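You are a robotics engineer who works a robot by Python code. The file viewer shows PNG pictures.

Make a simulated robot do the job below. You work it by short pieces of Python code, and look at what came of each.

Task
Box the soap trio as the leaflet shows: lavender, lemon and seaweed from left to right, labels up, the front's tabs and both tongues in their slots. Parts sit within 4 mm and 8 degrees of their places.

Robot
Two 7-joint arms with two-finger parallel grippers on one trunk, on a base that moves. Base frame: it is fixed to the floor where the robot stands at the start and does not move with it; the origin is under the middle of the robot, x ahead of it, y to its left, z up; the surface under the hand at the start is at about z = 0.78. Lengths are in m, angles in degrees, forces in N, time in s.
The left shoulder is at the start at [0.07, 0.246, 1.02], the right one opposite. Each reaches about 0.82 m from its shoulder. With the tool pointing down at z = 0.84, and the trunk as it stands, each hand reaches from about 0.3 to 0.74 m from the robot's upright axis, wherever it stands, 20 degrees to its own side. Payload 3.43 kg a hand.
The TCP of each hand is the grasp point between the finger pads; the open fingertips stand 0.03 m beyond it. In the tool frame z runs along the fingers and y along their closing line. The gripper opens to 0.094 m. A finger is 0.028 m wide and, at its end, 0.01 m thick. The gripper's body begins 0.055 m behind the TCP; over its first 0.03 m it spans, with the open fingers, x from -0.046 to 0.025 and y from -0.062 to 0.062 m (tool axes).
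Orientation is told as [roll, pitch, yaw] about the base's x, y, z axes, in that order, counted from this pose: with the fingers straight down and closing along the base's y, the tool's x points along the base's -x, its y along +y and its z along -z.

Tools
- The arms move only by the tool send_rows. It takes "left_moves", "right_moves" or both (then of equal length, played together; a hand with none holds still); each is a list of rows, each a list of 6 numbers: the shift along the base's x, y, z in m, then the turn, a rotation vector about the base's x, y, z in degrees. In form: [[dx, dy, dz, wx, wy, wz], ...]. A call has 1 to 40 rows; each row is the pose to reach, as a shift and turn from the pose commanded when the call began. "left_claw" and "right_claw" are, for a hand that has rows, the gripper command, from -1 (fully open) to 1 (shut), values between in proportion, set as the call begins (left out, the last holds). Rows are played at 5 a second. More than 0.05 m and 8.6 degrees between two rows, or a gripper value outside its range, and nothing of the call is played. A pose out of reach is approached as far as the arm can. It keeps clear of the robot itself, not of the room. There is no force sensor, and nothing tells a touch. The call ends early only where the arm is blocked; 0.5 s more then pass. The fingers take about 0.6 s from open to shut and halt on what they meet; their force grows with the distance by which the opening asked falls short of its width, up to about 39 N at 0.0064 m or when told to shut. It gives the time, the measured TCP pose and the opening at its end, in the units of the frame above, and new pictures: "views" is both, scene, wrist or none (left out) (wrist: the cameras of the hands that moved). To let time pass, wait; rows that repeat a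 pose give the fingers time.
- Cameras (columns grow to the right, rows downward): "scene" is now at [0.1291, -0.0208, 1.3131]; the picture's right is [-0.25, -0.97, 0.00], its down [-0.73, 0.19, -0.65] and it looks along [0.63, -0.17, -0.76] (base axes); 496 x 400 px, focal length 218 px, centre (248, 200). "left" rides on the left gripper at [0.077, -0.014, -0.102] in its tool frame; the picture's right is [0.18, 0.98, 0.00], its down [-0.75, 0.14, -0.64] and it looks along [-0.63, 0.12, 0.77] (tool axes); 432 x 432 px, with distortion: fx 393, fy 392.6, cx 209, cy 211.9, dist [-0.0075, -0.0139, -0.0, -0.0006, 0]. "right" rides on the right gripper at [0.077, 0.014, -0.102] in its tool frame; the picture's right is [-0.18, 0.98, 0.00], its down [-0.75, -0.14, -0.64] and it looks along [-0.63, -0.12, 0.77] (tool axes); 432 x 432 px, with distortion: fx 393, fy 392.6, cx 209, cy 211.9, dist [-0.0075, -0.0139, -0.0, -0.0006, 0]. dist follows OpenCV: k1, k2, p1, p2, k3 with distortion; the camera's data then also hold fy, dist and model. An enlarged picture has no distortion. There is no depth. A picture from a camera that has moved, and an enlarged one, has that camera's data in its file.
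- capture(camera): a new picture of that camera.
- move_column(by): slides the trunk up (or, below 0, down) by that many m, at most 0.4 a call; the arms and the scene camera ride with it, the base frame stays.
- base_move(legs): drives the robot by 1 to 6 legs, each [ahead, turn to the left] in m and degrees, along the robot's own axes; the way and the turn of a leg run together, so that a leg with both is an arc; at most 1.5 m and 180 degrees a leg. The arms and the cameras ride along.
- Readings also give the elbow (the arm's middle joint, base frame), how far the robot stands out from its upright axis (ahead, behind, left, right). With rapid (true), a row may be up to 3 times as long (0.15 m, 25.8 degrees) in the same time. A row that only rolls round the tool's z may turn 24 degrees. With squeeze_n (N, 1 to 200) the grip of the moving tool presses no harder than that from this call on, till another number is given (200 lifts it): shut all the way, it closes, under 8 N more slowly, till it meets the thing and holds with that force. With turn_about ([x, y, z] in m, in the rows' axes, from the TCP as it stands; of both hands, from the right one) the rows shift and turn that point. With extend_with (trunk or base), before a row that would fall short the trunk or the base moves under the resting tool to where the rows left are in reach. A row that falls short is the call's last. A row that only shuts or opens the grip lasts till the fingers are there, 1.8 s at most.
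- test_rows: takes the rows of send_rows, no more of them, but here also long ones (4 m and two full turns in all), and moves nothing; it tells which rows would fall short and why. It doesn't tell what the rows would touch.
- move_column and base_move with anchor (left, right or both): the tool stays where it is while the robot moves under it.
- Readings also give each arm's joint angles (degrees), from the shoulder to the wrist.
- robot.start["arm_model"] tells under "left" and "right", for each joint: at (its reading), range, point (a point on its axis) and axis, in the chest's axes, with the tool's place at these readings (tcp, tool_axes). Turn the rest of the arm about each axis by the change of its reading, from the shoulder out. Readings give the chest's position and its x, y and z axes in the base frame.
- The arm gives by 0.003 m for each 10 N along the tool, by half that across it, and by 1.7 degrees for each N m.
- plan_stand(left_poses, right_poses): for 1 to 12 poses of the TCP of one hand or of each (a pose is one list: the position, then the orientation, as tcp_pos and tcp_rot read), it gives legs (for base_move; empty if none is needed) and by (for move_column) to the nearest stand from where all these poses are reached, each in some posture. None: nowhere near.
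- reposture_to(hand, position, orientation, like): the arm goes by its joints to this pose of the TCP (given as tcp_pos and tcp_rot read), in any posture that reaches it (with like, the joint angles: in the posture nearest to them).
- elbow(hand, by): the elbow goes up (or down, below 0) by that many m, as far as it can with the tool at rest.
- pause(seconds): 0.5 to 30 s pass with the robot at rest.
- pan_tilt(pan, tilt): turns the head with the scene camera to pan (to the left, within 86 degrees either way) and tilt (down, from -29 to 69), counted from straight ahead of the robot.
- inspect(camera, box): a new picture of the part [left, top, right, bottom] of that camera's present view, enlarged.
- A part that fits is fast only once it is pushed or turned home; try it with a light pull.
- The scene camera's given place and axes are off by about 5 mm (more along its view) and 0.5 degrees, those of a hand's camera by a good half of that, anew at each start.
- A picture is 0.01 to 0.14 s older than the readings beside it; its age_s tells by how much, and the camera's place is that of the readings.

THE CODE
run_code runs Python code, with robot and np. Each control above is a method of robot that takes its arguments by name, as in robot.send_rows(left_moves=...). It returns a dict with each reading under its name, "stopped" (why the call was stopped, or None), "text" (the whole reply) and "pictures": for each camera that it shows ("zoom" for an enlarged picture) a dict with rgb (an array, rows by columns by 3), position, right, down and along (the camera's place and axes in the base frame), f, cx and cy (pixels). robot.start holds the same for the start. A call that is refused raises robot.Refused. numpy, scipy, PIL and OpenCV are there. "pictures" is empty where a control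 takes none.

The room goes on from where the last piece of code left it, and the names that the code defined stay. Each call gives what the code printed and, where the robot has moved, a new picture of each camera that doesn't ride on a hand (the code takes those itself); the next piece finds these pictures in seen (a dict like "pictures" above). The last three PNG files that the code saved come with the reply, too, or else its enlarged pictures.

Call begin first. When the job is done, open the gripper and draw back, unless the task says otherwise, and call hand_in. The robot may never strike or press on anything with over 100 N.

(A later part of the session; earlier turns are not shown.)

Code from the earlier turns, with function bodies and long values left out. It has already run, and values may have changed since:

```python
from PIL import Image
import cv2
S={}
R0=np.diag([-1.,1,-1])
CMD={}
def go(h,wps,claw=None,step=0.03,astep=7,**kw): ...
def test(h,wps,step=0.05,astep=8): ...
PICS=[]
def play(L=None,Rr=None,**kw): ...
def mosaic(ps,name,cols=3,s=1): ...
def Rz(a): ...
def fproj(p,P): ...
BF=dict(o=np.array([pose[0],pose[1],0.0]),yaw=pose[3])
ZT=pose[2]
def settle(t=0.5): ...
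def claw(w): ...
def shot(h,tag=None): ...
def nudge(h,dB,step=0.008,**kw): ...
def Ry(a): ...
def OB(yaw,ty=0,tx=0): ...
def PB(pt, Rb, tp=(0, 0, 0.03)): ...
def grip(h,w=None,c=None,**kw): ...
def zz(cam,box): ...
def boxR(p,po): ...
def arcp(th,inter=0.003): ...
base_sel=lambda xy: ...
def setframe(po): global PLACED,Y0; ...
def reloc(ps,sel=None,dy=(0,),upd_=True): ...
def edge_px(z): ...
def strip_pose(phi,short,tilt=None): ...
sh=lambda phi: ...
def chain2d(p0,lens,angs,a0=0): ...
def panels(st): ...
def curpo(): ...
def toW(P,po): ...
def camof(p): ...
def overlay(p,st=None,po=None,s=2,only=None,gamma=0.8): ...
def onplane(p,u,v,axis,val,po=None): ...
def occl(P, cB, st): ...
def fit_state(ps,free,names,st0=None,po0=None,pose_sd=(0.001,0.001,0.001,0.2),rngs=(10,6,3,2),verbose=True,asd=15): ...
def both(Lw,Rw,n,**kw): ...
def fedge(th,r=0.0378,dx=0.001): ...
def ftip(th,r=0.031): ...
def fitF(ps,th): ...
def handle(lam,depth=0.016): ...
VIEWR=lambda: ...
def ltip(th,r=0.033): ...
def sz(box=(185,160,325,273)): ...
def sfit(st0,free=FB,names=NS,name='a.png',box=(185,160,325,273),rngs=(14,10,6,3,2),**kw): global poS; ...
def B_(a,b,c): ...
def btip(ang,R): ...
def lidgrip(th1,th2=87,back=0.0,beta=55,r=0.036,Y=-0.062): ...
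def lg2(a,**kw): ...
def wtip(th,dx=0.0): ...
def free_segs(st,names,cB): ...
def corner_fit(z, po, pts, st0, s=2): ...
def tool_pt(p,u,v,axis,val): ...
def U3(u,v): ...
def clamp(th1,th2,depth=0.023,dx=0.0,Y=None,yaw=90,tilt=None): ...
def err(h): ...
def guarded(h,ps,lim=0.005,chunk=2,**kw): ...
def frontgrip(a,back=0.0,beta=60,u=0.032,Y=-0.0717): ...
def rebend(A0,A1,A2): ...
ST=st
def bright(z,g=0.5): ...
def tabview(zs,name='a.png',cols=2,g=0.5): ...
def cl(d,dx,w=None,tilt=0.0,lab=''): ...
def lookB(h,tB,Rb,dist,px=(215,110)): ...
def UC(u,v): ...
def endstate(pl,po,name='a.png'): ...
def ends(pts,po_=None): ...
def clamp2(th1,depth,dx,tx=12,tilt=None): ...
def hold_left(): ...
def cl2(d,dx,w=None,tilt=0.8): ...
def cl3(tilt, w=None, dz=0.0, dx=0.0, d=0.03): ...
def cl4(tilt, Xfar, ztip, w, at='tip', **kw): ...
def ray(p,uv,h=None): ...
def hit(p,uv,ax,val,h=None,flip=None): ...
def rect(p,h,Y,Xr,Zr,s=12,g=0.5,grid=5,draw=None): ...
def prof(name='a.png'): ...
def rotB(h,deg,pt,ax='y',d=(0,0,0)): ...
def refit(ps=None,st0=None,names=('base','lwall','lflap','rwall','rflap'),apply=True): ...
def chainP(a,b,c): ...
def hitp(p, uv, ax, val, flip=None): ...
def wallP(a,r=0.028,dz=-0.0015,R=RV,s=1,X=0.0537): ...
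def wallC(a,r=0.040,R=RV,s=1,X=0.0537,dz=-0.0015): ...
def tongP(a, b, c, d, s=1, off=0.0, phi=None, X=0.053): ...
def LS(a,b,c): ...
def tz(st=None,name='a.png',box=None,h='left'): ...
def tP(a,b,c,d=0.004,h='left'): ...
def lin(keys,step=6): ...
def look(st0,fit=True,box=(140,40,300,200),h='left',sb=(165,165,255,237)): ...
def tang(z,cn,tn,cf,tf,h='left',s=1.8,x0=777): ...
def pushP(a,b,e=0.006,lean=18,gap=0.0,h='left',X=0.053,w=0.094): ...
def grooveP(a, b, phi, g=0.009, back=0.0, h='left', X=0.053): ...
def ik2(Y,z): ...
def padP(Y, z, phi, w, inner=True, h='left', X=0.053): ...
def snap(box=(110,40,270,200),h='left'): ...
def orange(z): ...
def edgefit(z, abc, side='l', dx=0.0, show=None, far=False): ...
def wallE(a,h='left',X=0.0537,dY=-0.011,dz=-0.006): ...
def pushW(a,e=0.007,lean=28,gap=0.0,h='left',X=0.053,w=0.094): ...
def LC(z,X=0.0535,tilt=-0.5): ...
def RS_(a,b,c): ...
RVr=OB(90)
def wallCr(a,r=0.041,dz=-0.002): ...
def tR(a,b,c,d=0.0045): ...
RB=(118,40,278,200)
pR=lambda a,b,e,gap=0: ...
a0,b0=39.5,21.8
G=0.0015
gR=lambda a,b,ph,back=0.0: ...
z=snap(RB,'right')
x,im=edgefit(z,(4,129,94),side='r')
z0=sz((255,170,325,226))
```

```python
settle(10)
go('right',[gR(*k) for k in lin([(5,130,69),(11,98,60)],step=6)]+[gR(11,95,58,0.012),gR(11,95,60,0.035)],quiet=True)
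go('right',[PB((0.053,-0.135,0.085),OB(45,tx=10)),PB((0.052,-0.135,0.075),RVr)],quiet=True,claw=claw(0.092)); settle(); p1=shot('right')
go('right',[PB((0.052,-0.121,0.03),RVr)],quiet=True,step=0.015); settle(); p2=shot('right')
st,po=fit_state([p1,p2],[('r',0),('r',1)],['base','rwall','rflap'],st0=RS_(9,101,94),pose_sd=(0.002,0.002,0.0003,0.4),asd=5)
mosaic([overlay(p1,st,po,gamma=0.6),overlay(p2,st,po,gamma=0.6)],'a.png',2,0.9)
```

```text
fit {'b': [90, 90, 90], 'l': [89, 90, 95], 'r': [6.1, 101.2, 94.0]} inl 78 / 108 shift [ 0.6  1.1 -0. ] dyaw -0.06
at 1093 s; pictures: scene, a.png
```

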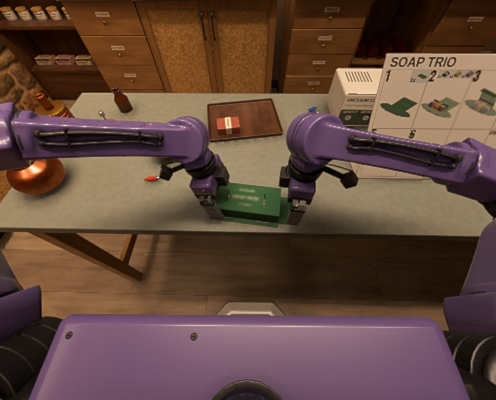

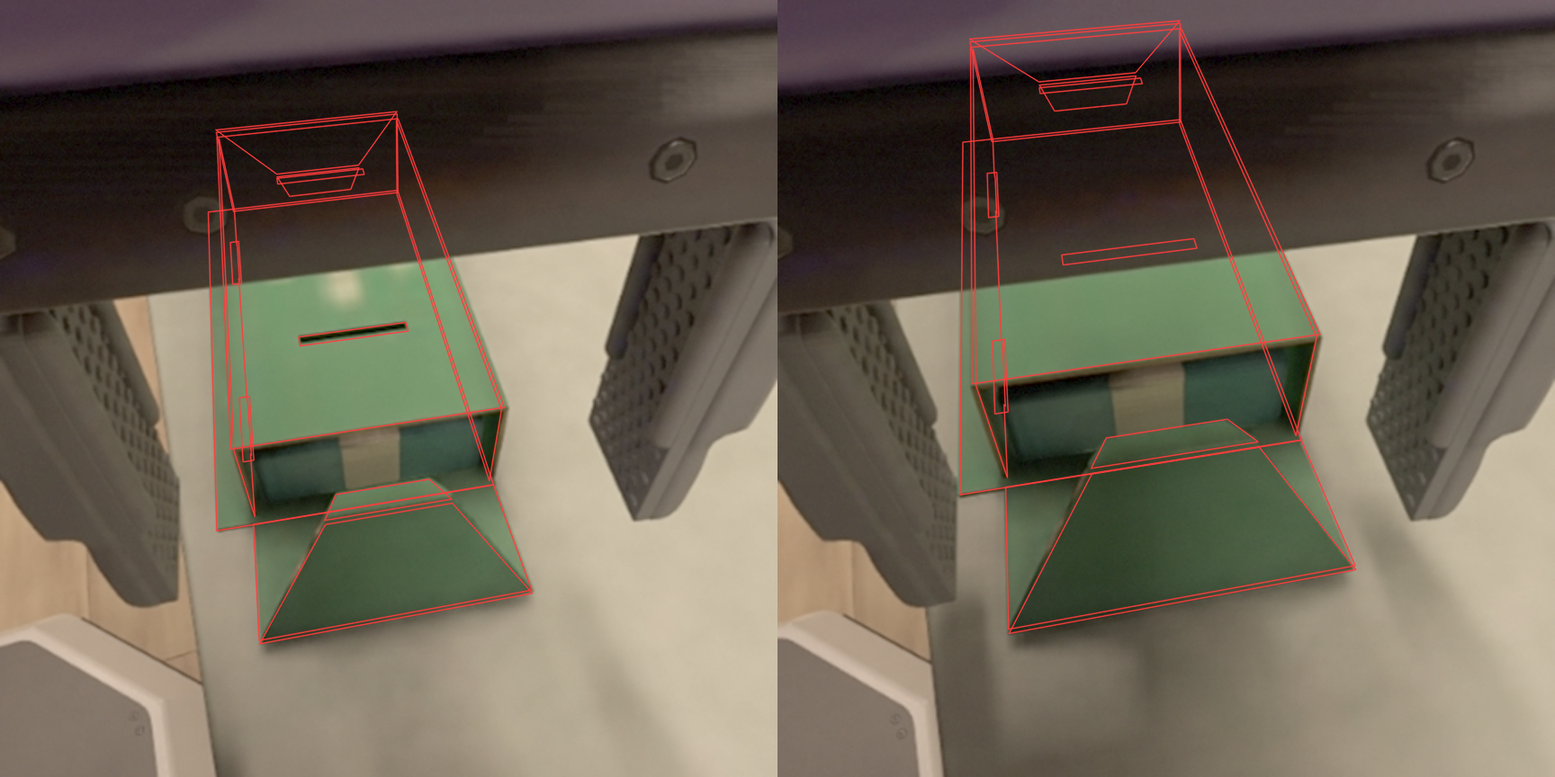

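```python
po[2]=ZT; setframe(po)
wE=lambda a: wallE(a,h='right',X=0.0522,dY=-0.008,dz=-0.005)
go('right',[wE(6)],quiet=True,step=0.01); settle(); print(np.round(err('right')*1000,1))
grip('right',w=0.080,quiet=True); settle(); print(S['right_width'],np.round(err('right')*1000,1))
guarded('right',[wE(a) for a in range(10,52,4)],lim=0.005,chunk=3); settle(3); print(S['right_width'])
p=shot('right'); z0=sz((245,160,335,232))
grip('right',w=0.094,quiet=True); settle(); nudge('right',(0,-0.01,0.055),step=0.02,quiet=True); settle(); p2=shot('right')
st,po=fit_state([p2],[('r',0),('r',1)],['rwall','rflap','base'],st0=RS_(30,101,94),pose_sd=(0.001,0.001,0.0003,0.3),asd=5)
mosaic([overlay(p,RS_(50,101,94),gamma=0.6),overlay(p2,st,po,gamma=0.6)],'a.png',2,0.9); Image.fromarray(bright(z0,0.6)).save('b.png')
```

```text
frame {'o': array([ 0.3972, -0.0431,  0.    ]), 'yaw': np.float64(-17.084454947004428)}
[0.6 2.1 1.5]
0.0812 [0.2 2.1 1.5]
right err [ 1.3  0.9 -1.6] w 0.0813
0.0812
fit {'b': [90, 90, 90], 'l': [89, 90, 95], 'r': [34.2, 100.7, 94.0]} inl 50 / 59 shift [ 0.2 -1.  -0.1] dyaw 0.49
at 1106 s; pictures: scene, a.png, b.png
```

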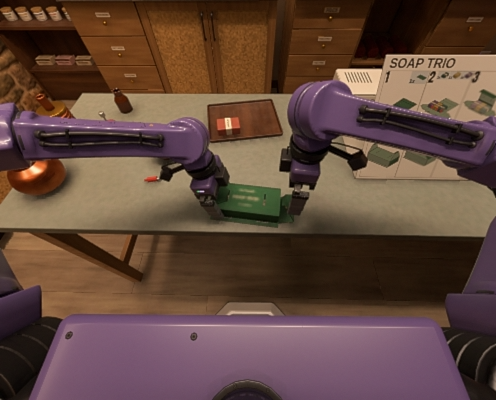

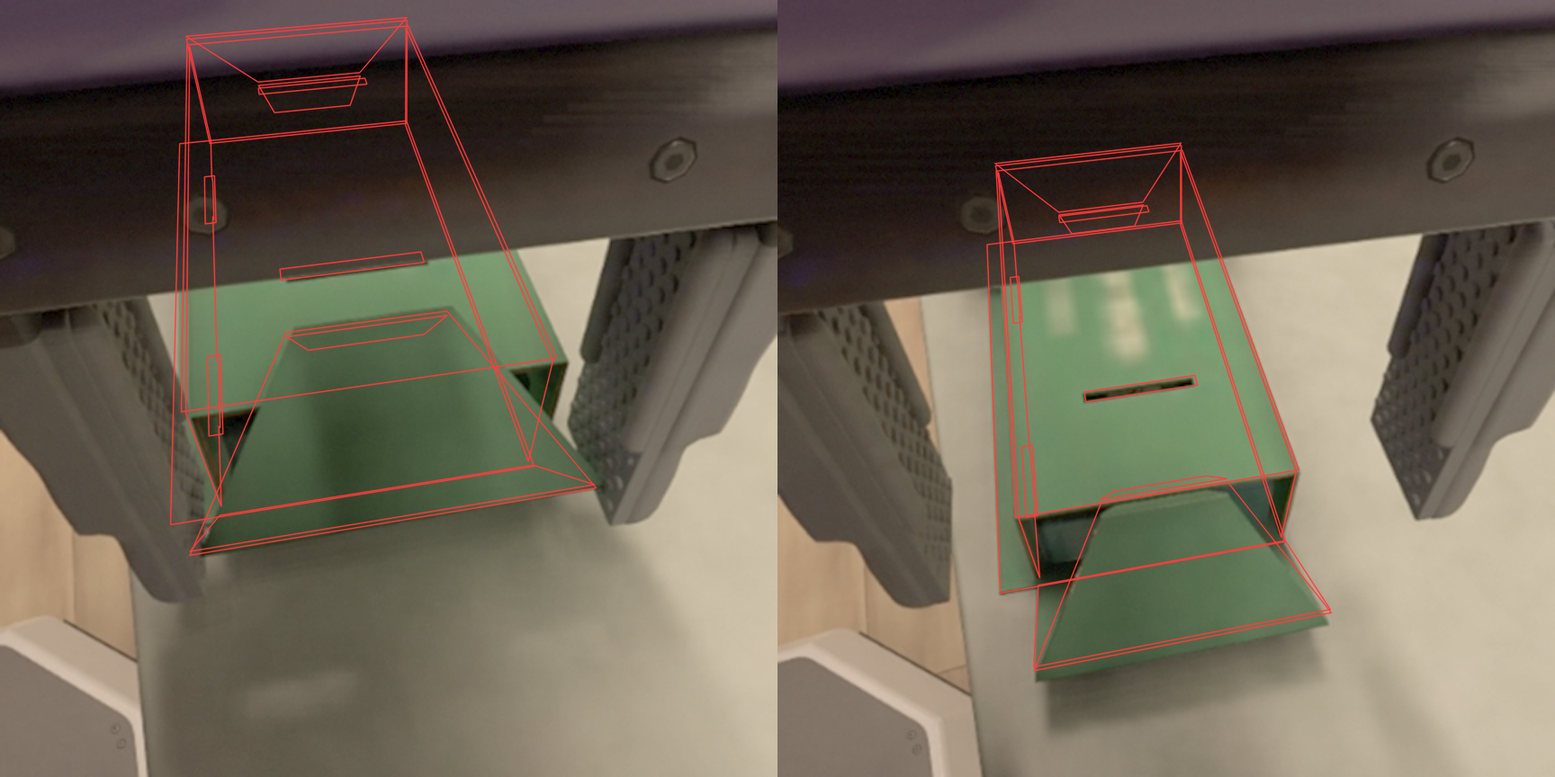

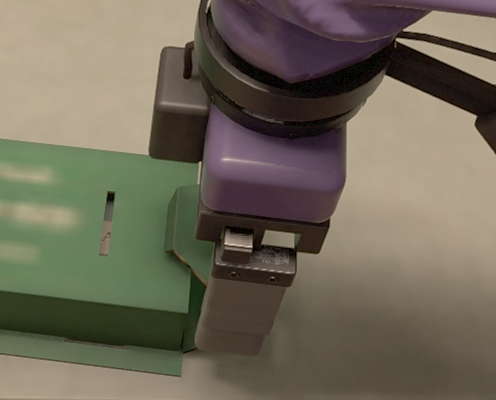

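```python
po=curpo(); po[:3]+=Rz(BF['yaw'])@np.array([0.0003,-0.0006,0]); setframe(po); print(S['right_width'])
pW=lambda a,**k: pushW(a,h='right',w=S['right_width'],**k)
P=pW(28,gap=0.008)
go('right',[PB((0.053,-0.12,0.10),OB(45,tx=12)),(P[0]+[0,0,0.045],P[1])],quiet=True,claw=-1); go('right',[P],quiet=True,step=0.012)
guarded('right',[pW(28,gap=0.003)]+[pW(a) for a in (29,33,37,41,45,49,52,55)],lim=0.005,chunk=3); settle()
p=shot('right'); z=snap((50,20,250,220),'right')
mosaic([overlay(p,RS_(55,101,94),gamma=0.6),cv2.resize(bright(z,0.6),None,fx=2,fy=2)],'a.png',2,0.9)
z0=sz((245,170,315,226)); Image.fromarray(bright(z0,0.6)).resize((992,800),Image.LANCZOS).save('b.png')
```

```text
frame {'o': array([ 0.3973, -0.0438,  0.    ]), 'yaw': np.float64(-17.084454947004428)}
0.0942
right err [ 1.5  1.7 -0.1] w 0.0942
at 1114 s; pictures: scene, a.png, b.png
```

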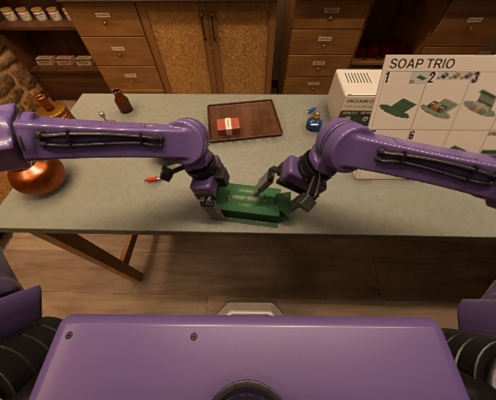

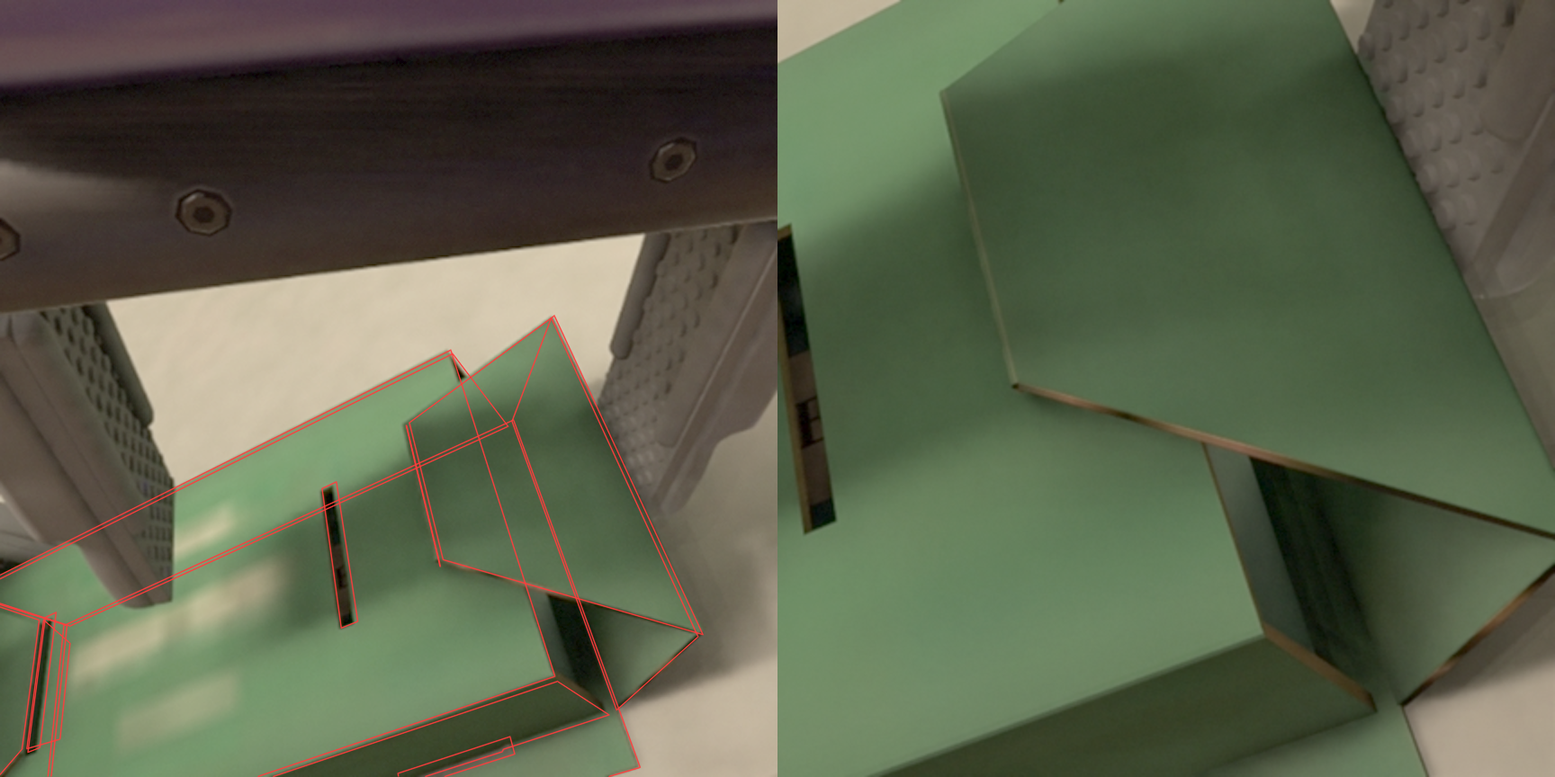

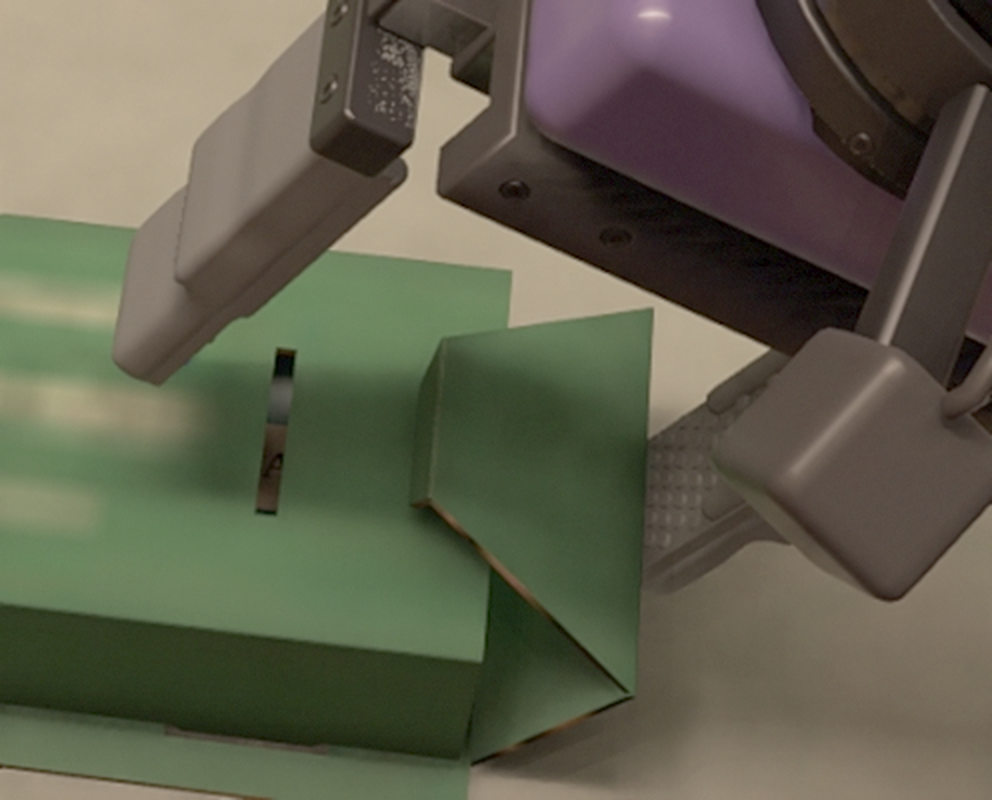

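```python
ps=[pW(a,lean=l) for a,l in zip(np.linspace(59,91,8),np.linspace(27,16,8))]
play(Rr=ps,quiet=True); settle(); print(np.round(err('right')*1000,1),S['right_width'],np.round(err('left')*1000,1))
p=shot('right'); z=snap((50,20,250,220),'right')
mosaic([overlay(p,RS_(90,90,94),gamma=0.6),cv2.resize(bright(z,0.6),None,fx=2,fy=2)],'a.png',2,0.9)
z0=sz((230,170,300,226)); Image.fromarray(bright(z0,0.6)).resize((992,800),Image.LANCZOS).save('b.png')
```

```text
[1.6 1.6 1.1] 0.0942 [1.6 1.2 5. ]
at 1116 s; pictures: scene, a.png, b.png
```

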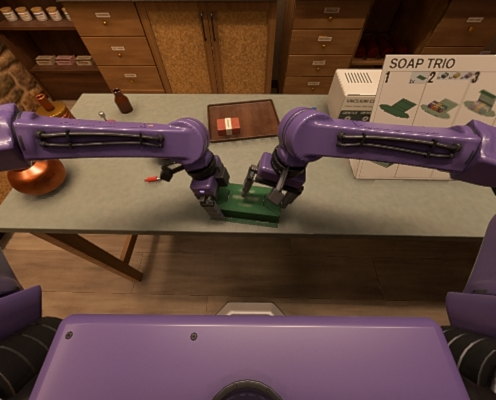

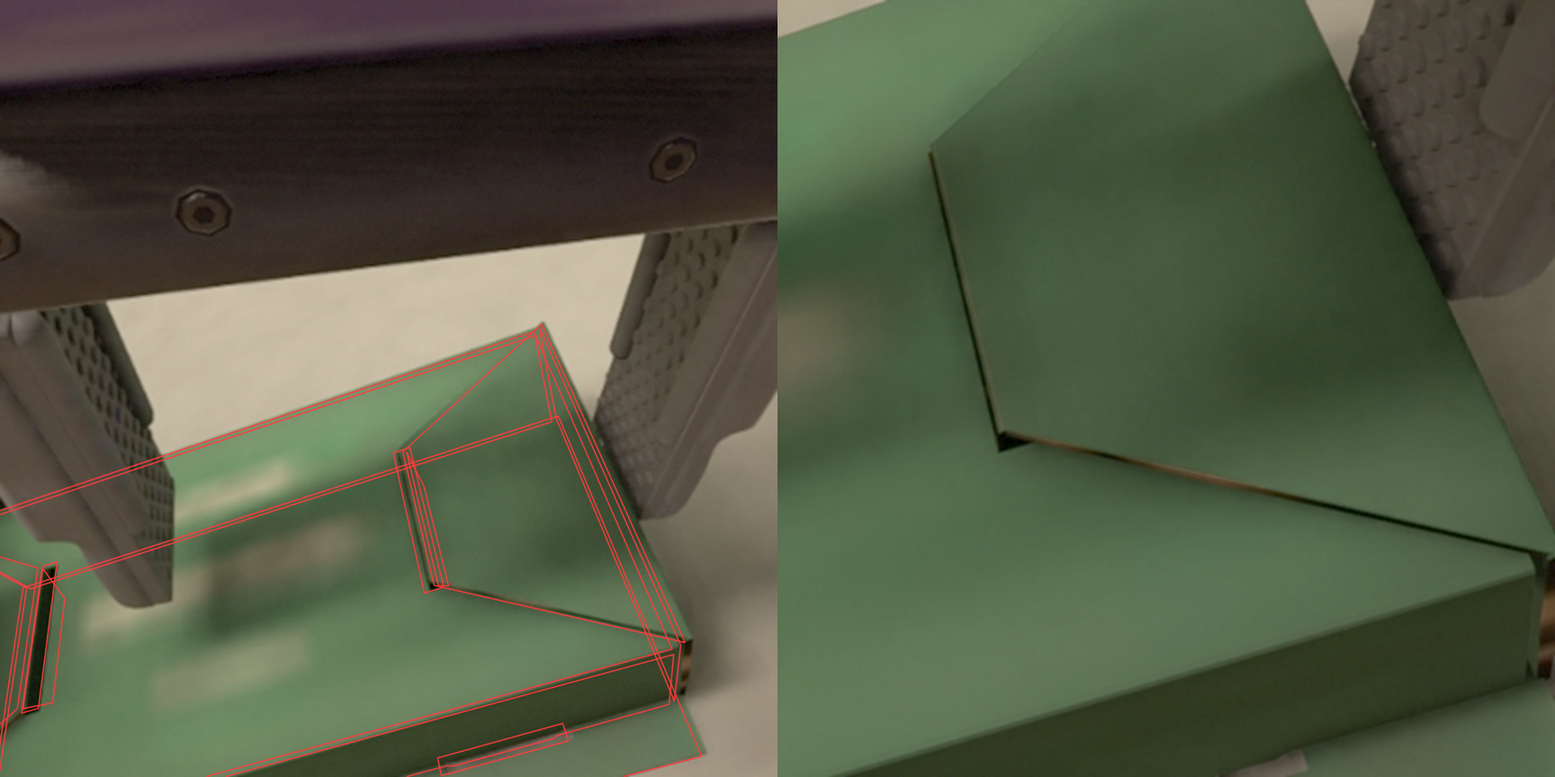

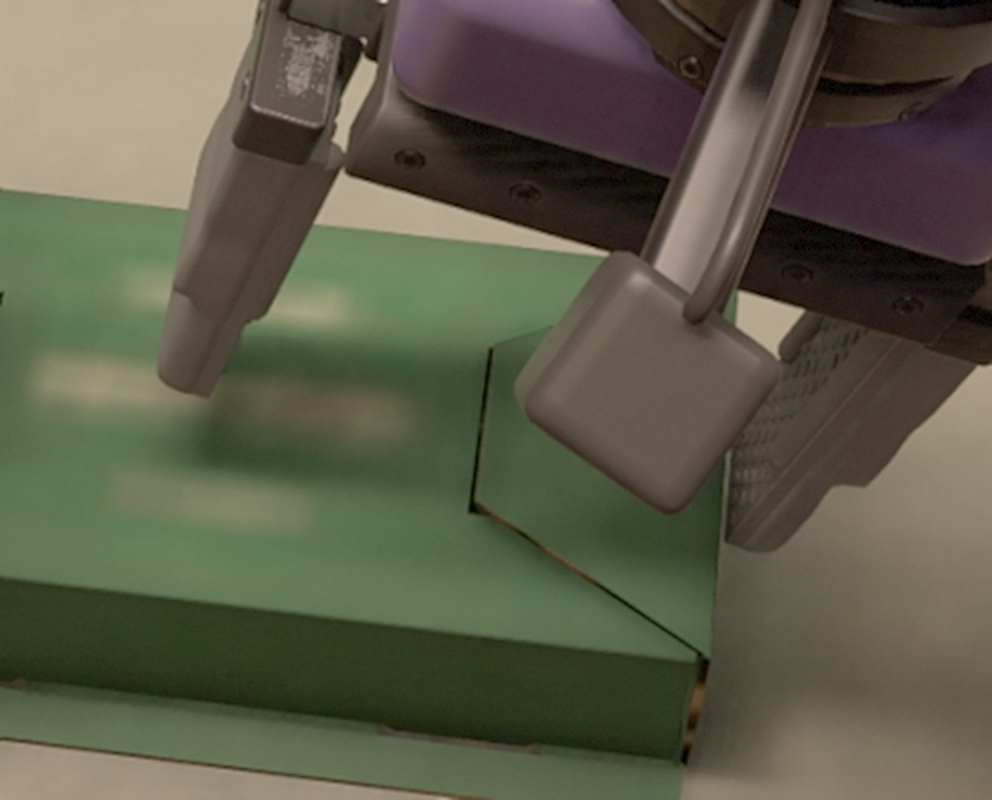

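```python
nudge('right',(0,-0.006,0),step=0.0015,quiet=True); nudge('right',(0,-0.012,0.012),step=0.008,quiet=True); settle(1.0)
z0=sz((230,170,300,226))
RHr=OB(90,tx=22); TPr=(0.013,0,0.03)
nudge('right',(0,-0.01,0.04),step=0.02,quiet=True)
go('right',[PB((0.053,-0.07,0.085),RHr,TPr)],quiet=True,claw=claw(0.002)); go('right',[PB((0.052,-0.063,0.055),RHr,TPr)],quiet=True,step=0.015)
go('right',[PB((0.052,-0.063,0.0395),RHr,TPr)],quiet=True,step=0.003); settle(1.0); print(np.round(err('right')*1000,1))
go('right',[PB((0.052,-0.063,0.05),RHr,TPr)],quiet=True,step=0.004); go('right',[PB((0.052,-0.12,0.09),RHr,TPr)],quiet=True); settle()
z1=sz((230,170,300,226)); Image.fromarray(np.hstack([bright(z0,0.6),bright(z1,0.6)])).resize((1587,640),Image.LANCZOS).save('b.png')
ST['r']=[88.5,91.5,94]
FLAT={'b':[0,0,0],'l':[0,0,0],'r':[0,0,0]}
p0=[PICS[i] for i in (0,1,18)]
for g in ([0.414,-0.047,ZT,-8.9],):
    st,poI=fit_state(p0,[],['base','back','lid','front','lwall','lflap','rwall','rflap'],st0=FLAT,po0=g,pose_sd=(0.02,0.02,0.0003,5),rngs=(25,15,8,4,2))
print(poI); mosaic([overlay(p,FLAT,poI) for p in p0],'a.png',3,0.62)
```

```text
[1.  2.9 3.9]
fit {'b': [0, 0, 0], 'l': [0, 0, 0], 'r': [0, 0, 0]} inl 250 / 425 shift [ 20.2 -10.3   0.2] dyaw 8.21
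[ 0.4136 -0.0595  0.7809 -8.8773]
at 1130 s; pictures: scene, b.png, a.png
```

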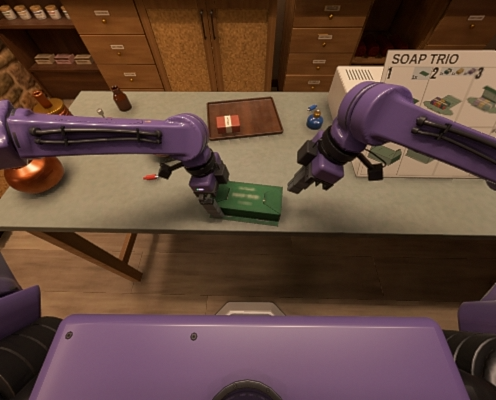

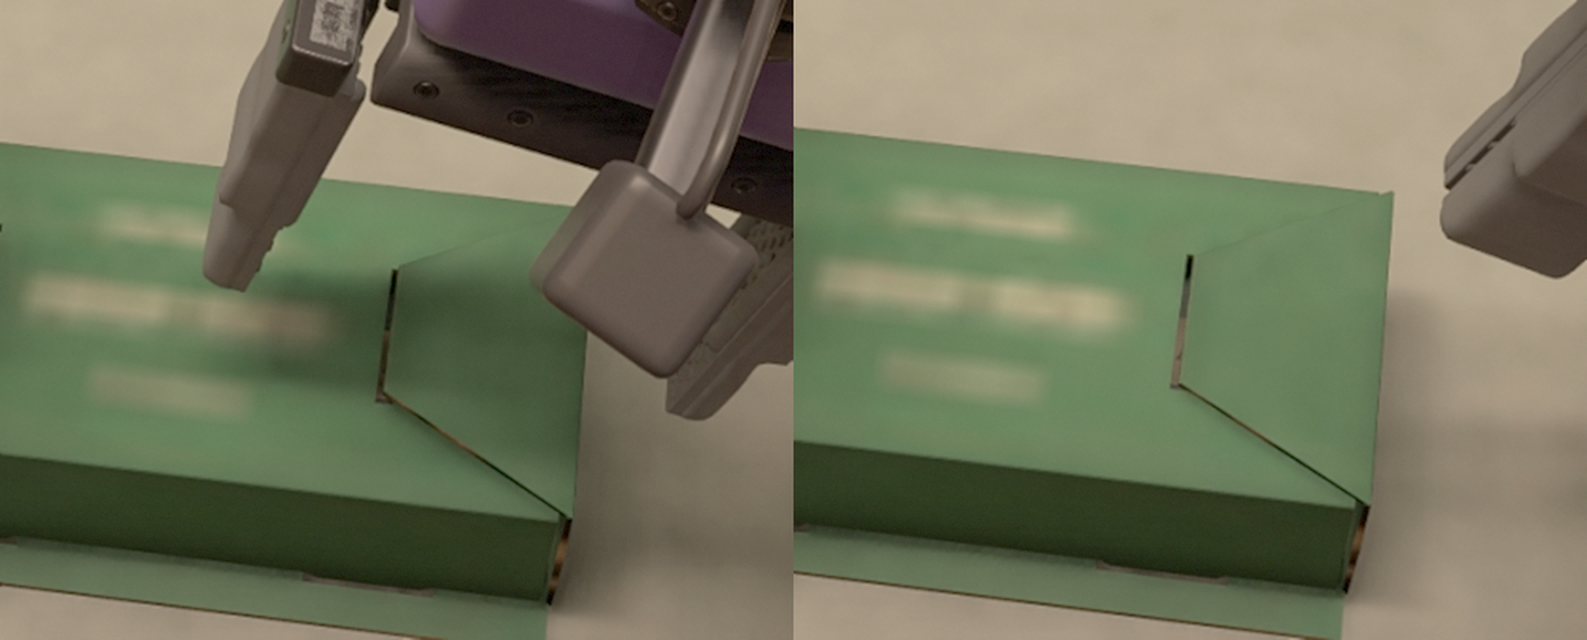

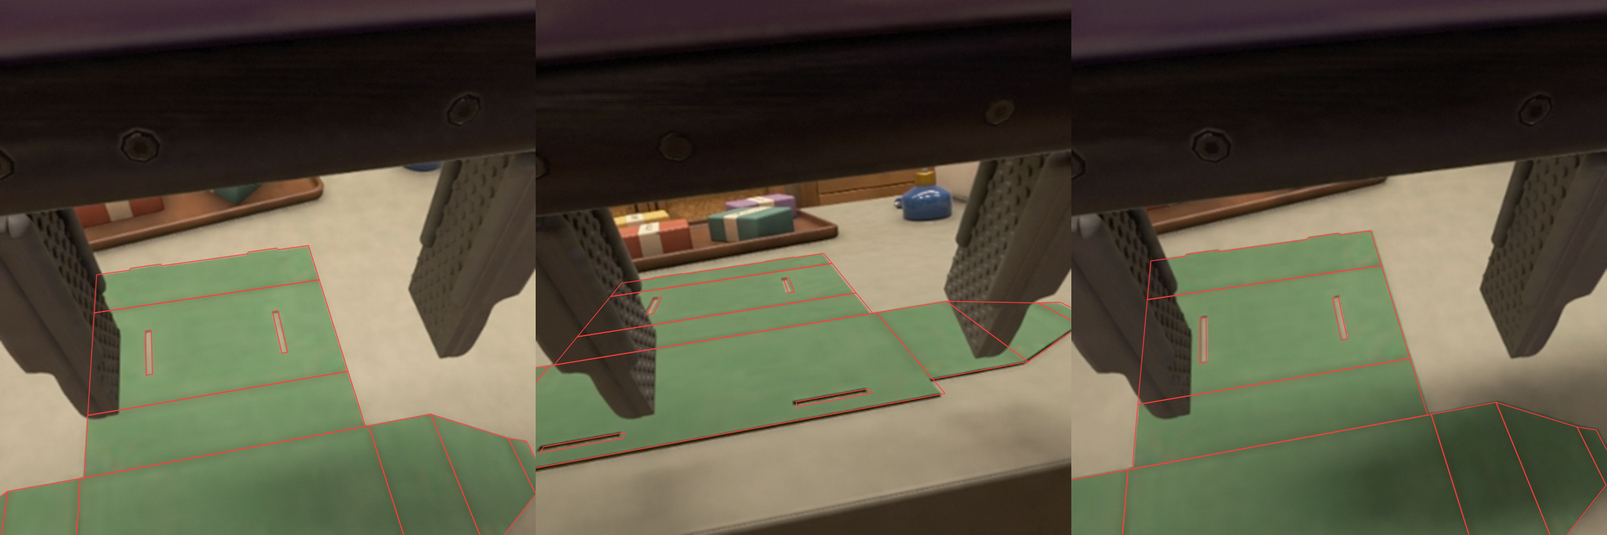

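```python
nudge('left',(0,0,0.0045),step=0.0015,quiet=True); settle(); print(np.round(err('left')*1000,1),S['left_width'])
po0=curpo(); P0=CMD['left']; rel=Rz(-po0[3])@(P0[0]-np.r_[po0[:2],0]); relR=Rz(-po0[3])@P0[1]
def at(t):
    q=po0+(poI-po0)*t; return (np.r_[q[:2],0]+Rz(q[3])@rel,Rz(q[3])@relR)
ts=0.5-0.5*np.cos(np.linspace(0,np.pi,21)[1:]); ps=[at(t) for t in ts]
test('left',[ps[9],ps[-1]])
play(L=ps[:10],quiet=True); print(np.round(err('left')*1000,1))
play(L=ps[10:],quiet=True); settle(); print(np.round(err('left')*1000,1),S['left_tcp_rot'],S['left_width'])
q=poI.copy(); q[2]=ZT; setframe(q)
go('right',[PB((0.053,-0.10,0.09),OB(90,tx=10))],quiet=True,claw=-1); settle(); p1=shot('right'); p2=shot('left')
CL={'b':[90,90,90],'l':[88.5,91.5,95],'r':[88.5,91.5,94]}
st,po=fit_state([p1,p2],[],['base','rwall','rflap','lwall','lflap','lid','lidback'],st0=CL,pose_sd=(0.003,0.003,0.0002,1.0))
mosaic([overlay(p1,CL,po,gamma=0.6),overlay(p2,CL,po,gamma=0.6)],'a.png',2,0.9)
```

```text
[1.6 1.2 0.4] 0.0876
every row is in reach
[-1.4  0.  -0.2]
[-1.9  1.7  1.3] [0.8, -12.1, -99.1] 0.0876
frame {'o': array([ 0.4136, -0.0595,  0.    ]), 'yaw': np.float64(-8.877293464501172)}
fit {'b': [90, 90, 90], 'l': [88.5, 91.5, 95.0], 'r': [88.5, 91.5, 94.0]} inl 69 / 98 shift [-2.6  1.9  1.6] dyaw 0.14
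at 1139 s; pictures: scene, a.png
```

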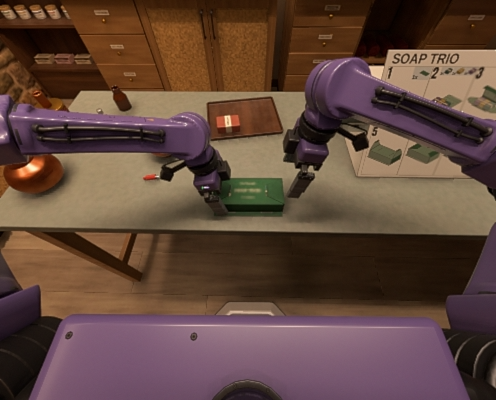

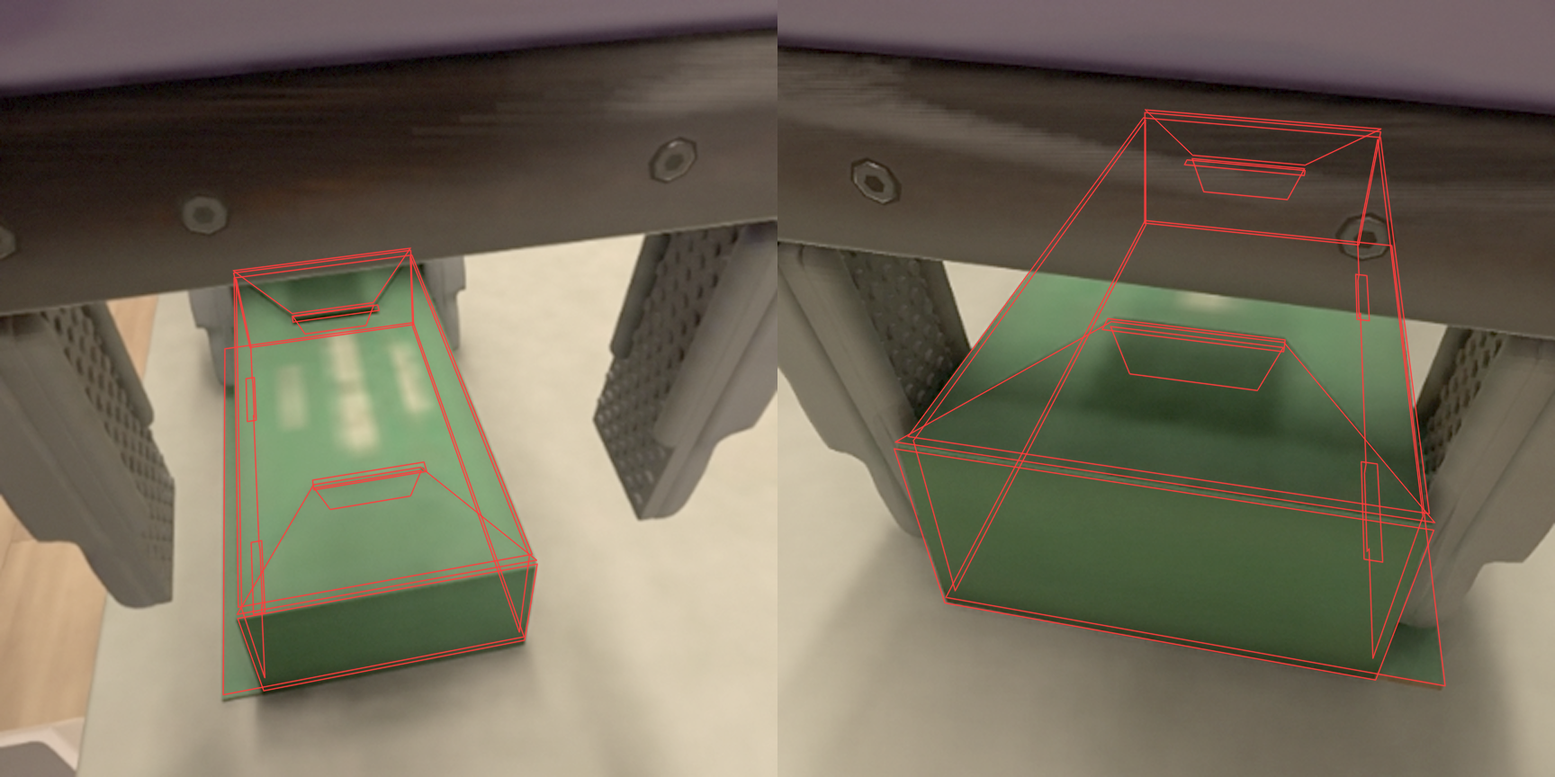

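```python
nudge('left',(0.0025,-0.0015,0),step=0.001,quiet=True); nudge('left',(0,0,-0.003),step=0.001,quiet=True); settle(); print(np.round(err('left')*1000,1))
go('right',[PB((0.028,-0.025,0.075),RHr,TPr)],quiet=True,claw=claw(0.002)); settle(); go('right',[PB((0.026,-0.025,0.05),RHr,TPr)],quiet=True,step=0.012)
go('right',[PB((0.026,-0.025,0.037),RHr,TPr)],quiet=True,step=0.003); settle(); print(np.round(err('right')*1000,1))
nudge('left',(0,0,0.002),step=0.001,quiet=True); grip('left',c=-1,quiet=True); settle(); print(np.round(err('left')*1000,1),S['left_width'])
P=CMD['left']; ax=-P[1][:,2]
guarded('left',[(P[0]+ax*d,P[1]) for d in (0.004,0.01,0.018,0.028,0.04,0.055,0.07)],lim=0.007,chunk=2); settle()
z1=sz((205,165,300,241)); Image.fromarray(bright(z1,0.6)).resize((992,800),Image.LANCZOS).save('b.png')
```

```text
[0.5 1.6 4.6]
[2.6 1.4 3.2]
[-0.   2.2  0.4] 0.0941
left err [ 0.3  1.  -0.4] w 0.0942
at 1151 s; pictures: scene, b.png
```

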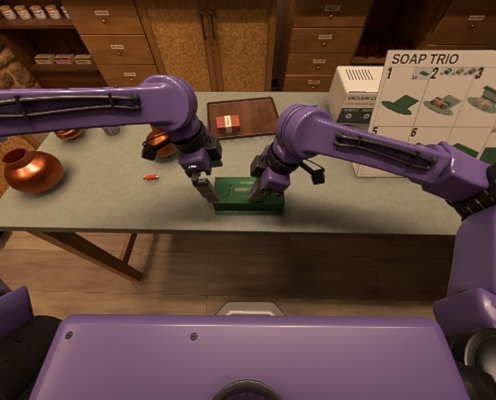

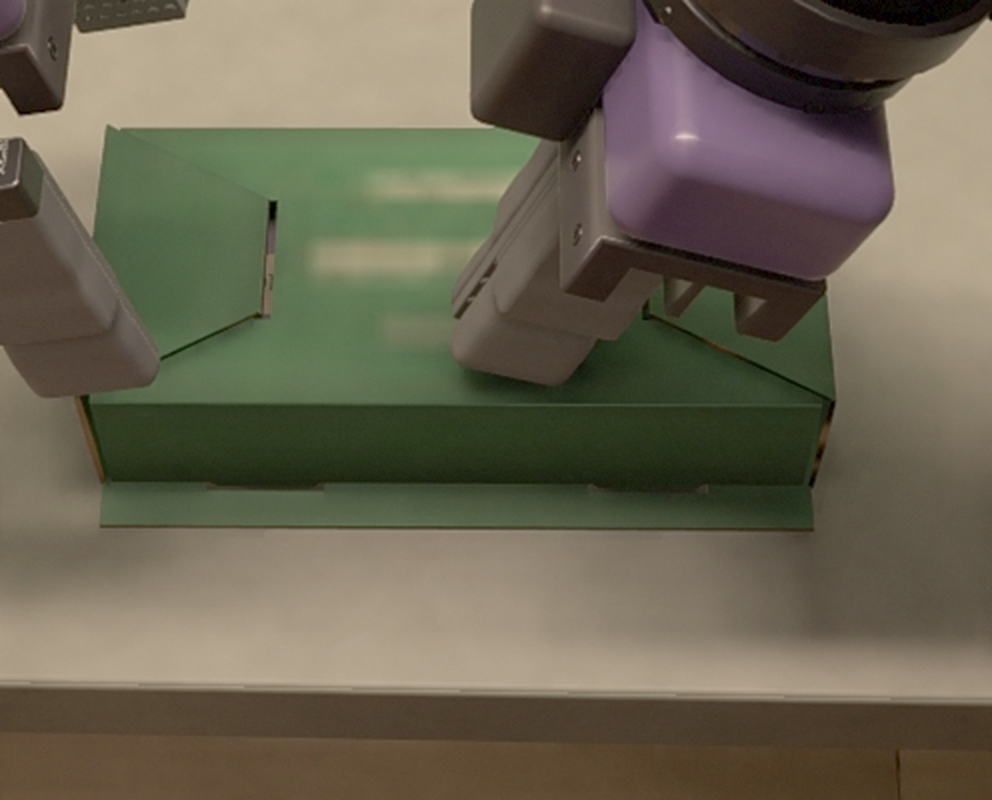

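```python
TV=lookB('left',(0.012,0.07,0.005),Rz(-68)@Ry(-40)@R0,0.22,px=(200,150))
nudge('left',(0,0.05,0.02),step=0.025,quiet=True)
go('left',[(TV[0]+[0,0,0.04],TV[1]),TV],quiet=True); settle()
za=zz('left',[168,98,250,180]); zb0=zz('left',[150,150,290,290])
nudge('right',(0,0,0.006),step=0.001,quiet=True); nudge('right',(0,-0.02,0.05),step=0.02,quiet=True); settle(2)
zb=zz('left',[168,98,250,180]); zb1=zz('left',[150,150,290,290])
mosaic([bright(za,0.45),bright(zb,0.45),bright(zb0,0.5),bright(zb1,0.5)],'a.png',2,1.6)
z1=sz((205,165,300,241)); Image.fromarray(bright(z1,0.6)).resize((992,800),Image.LANCZOS).save('b.png')
```

```text
!! ['left hand out of reach, approached as far as the arm can: row 6 (row 6: joint 4 at its end (1 is at the shoulder); short by 0.005 m and 2.0 degrees)']
at 1160 s; pictures: scene, a.png, b.png
```

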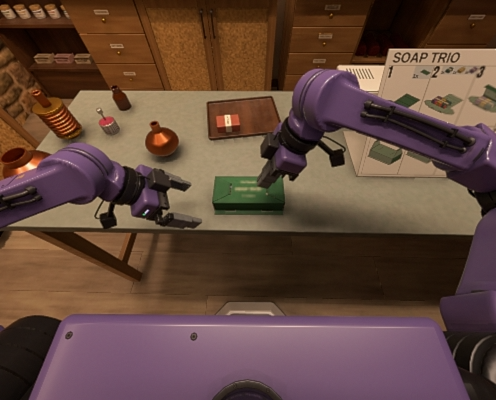

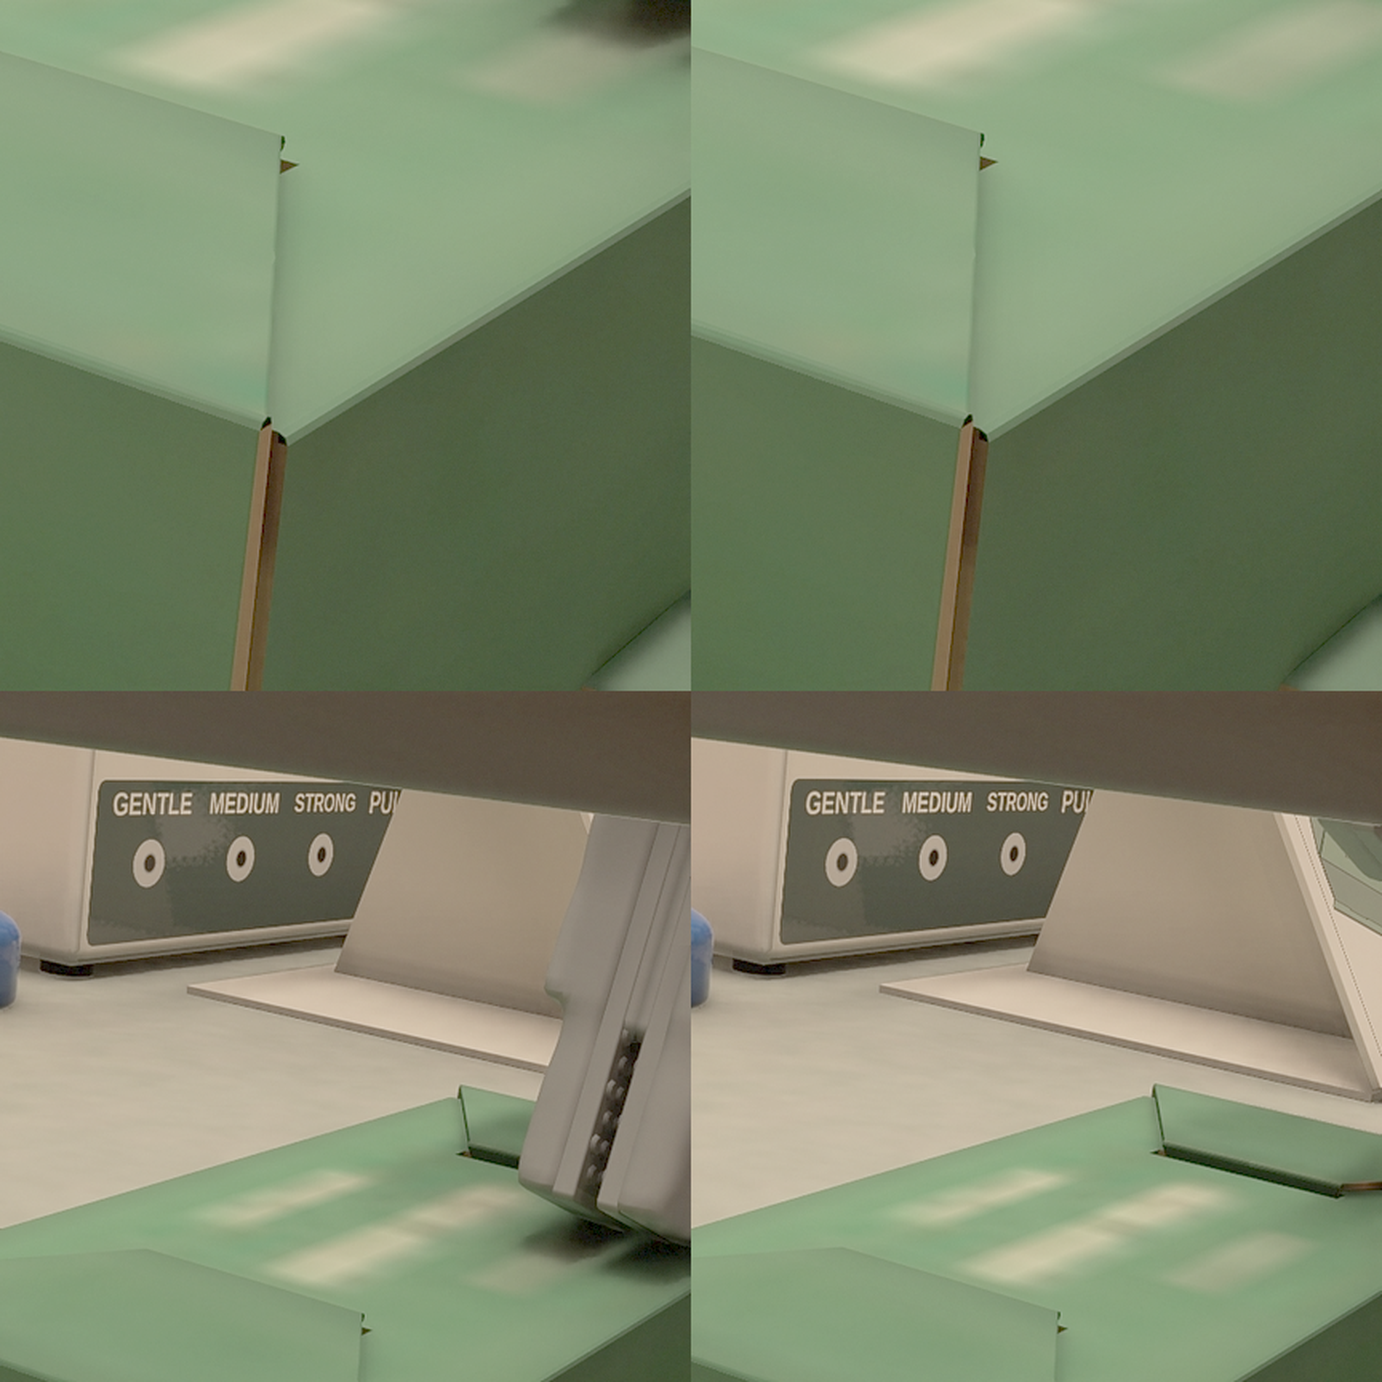

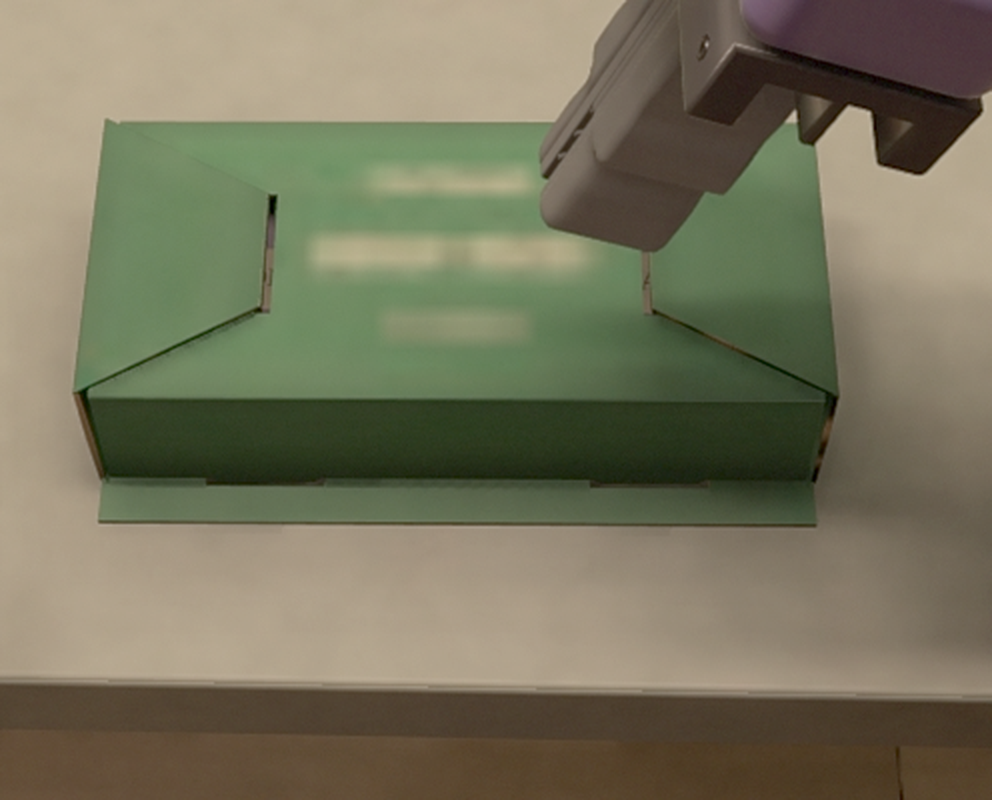

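```python
go('right',[PB((0.04,-0.14,0.12),RHr,TPr)],quiet=True,claw=-1); settle()
p=shot('left'); uv=fproj(camof(p),toW(np.array([[0.012,0.05,0.0],[0.012,-0.048,0.0]]),curpo())); print(uv)
bx=lambda c,r: [int(c[0]-r),int(c[1]-r),int(c[0]+r),int(c[1]+r)]
A1=[zz('left',bx(uv[0],36)),zz('left',bx(uv[1],36)),zz('left',[150,130,290,270])]; s1=sz((205,165,300,241))
settle(30)
A2=[zz('left',bx(uv[0],36)),zz('left',bx(uv[1],36)),zz('left',[150,130,290,270])]; s2=sz((205,165,300,241))
mosaic([bright(z,0.45) for z in A1+A2],'a.png',3,1.25)
Image.fromarray(np.hstack([bright(s1,0.6),bright(s2,0.6)])).resize((1587,640),Image.LANCZOS).save('b.png')
```

```text
[[190.5588  85.3059]
 [137.0753 133.5444]]
at 1192 s; pictures: scene, a.png, b.png
```

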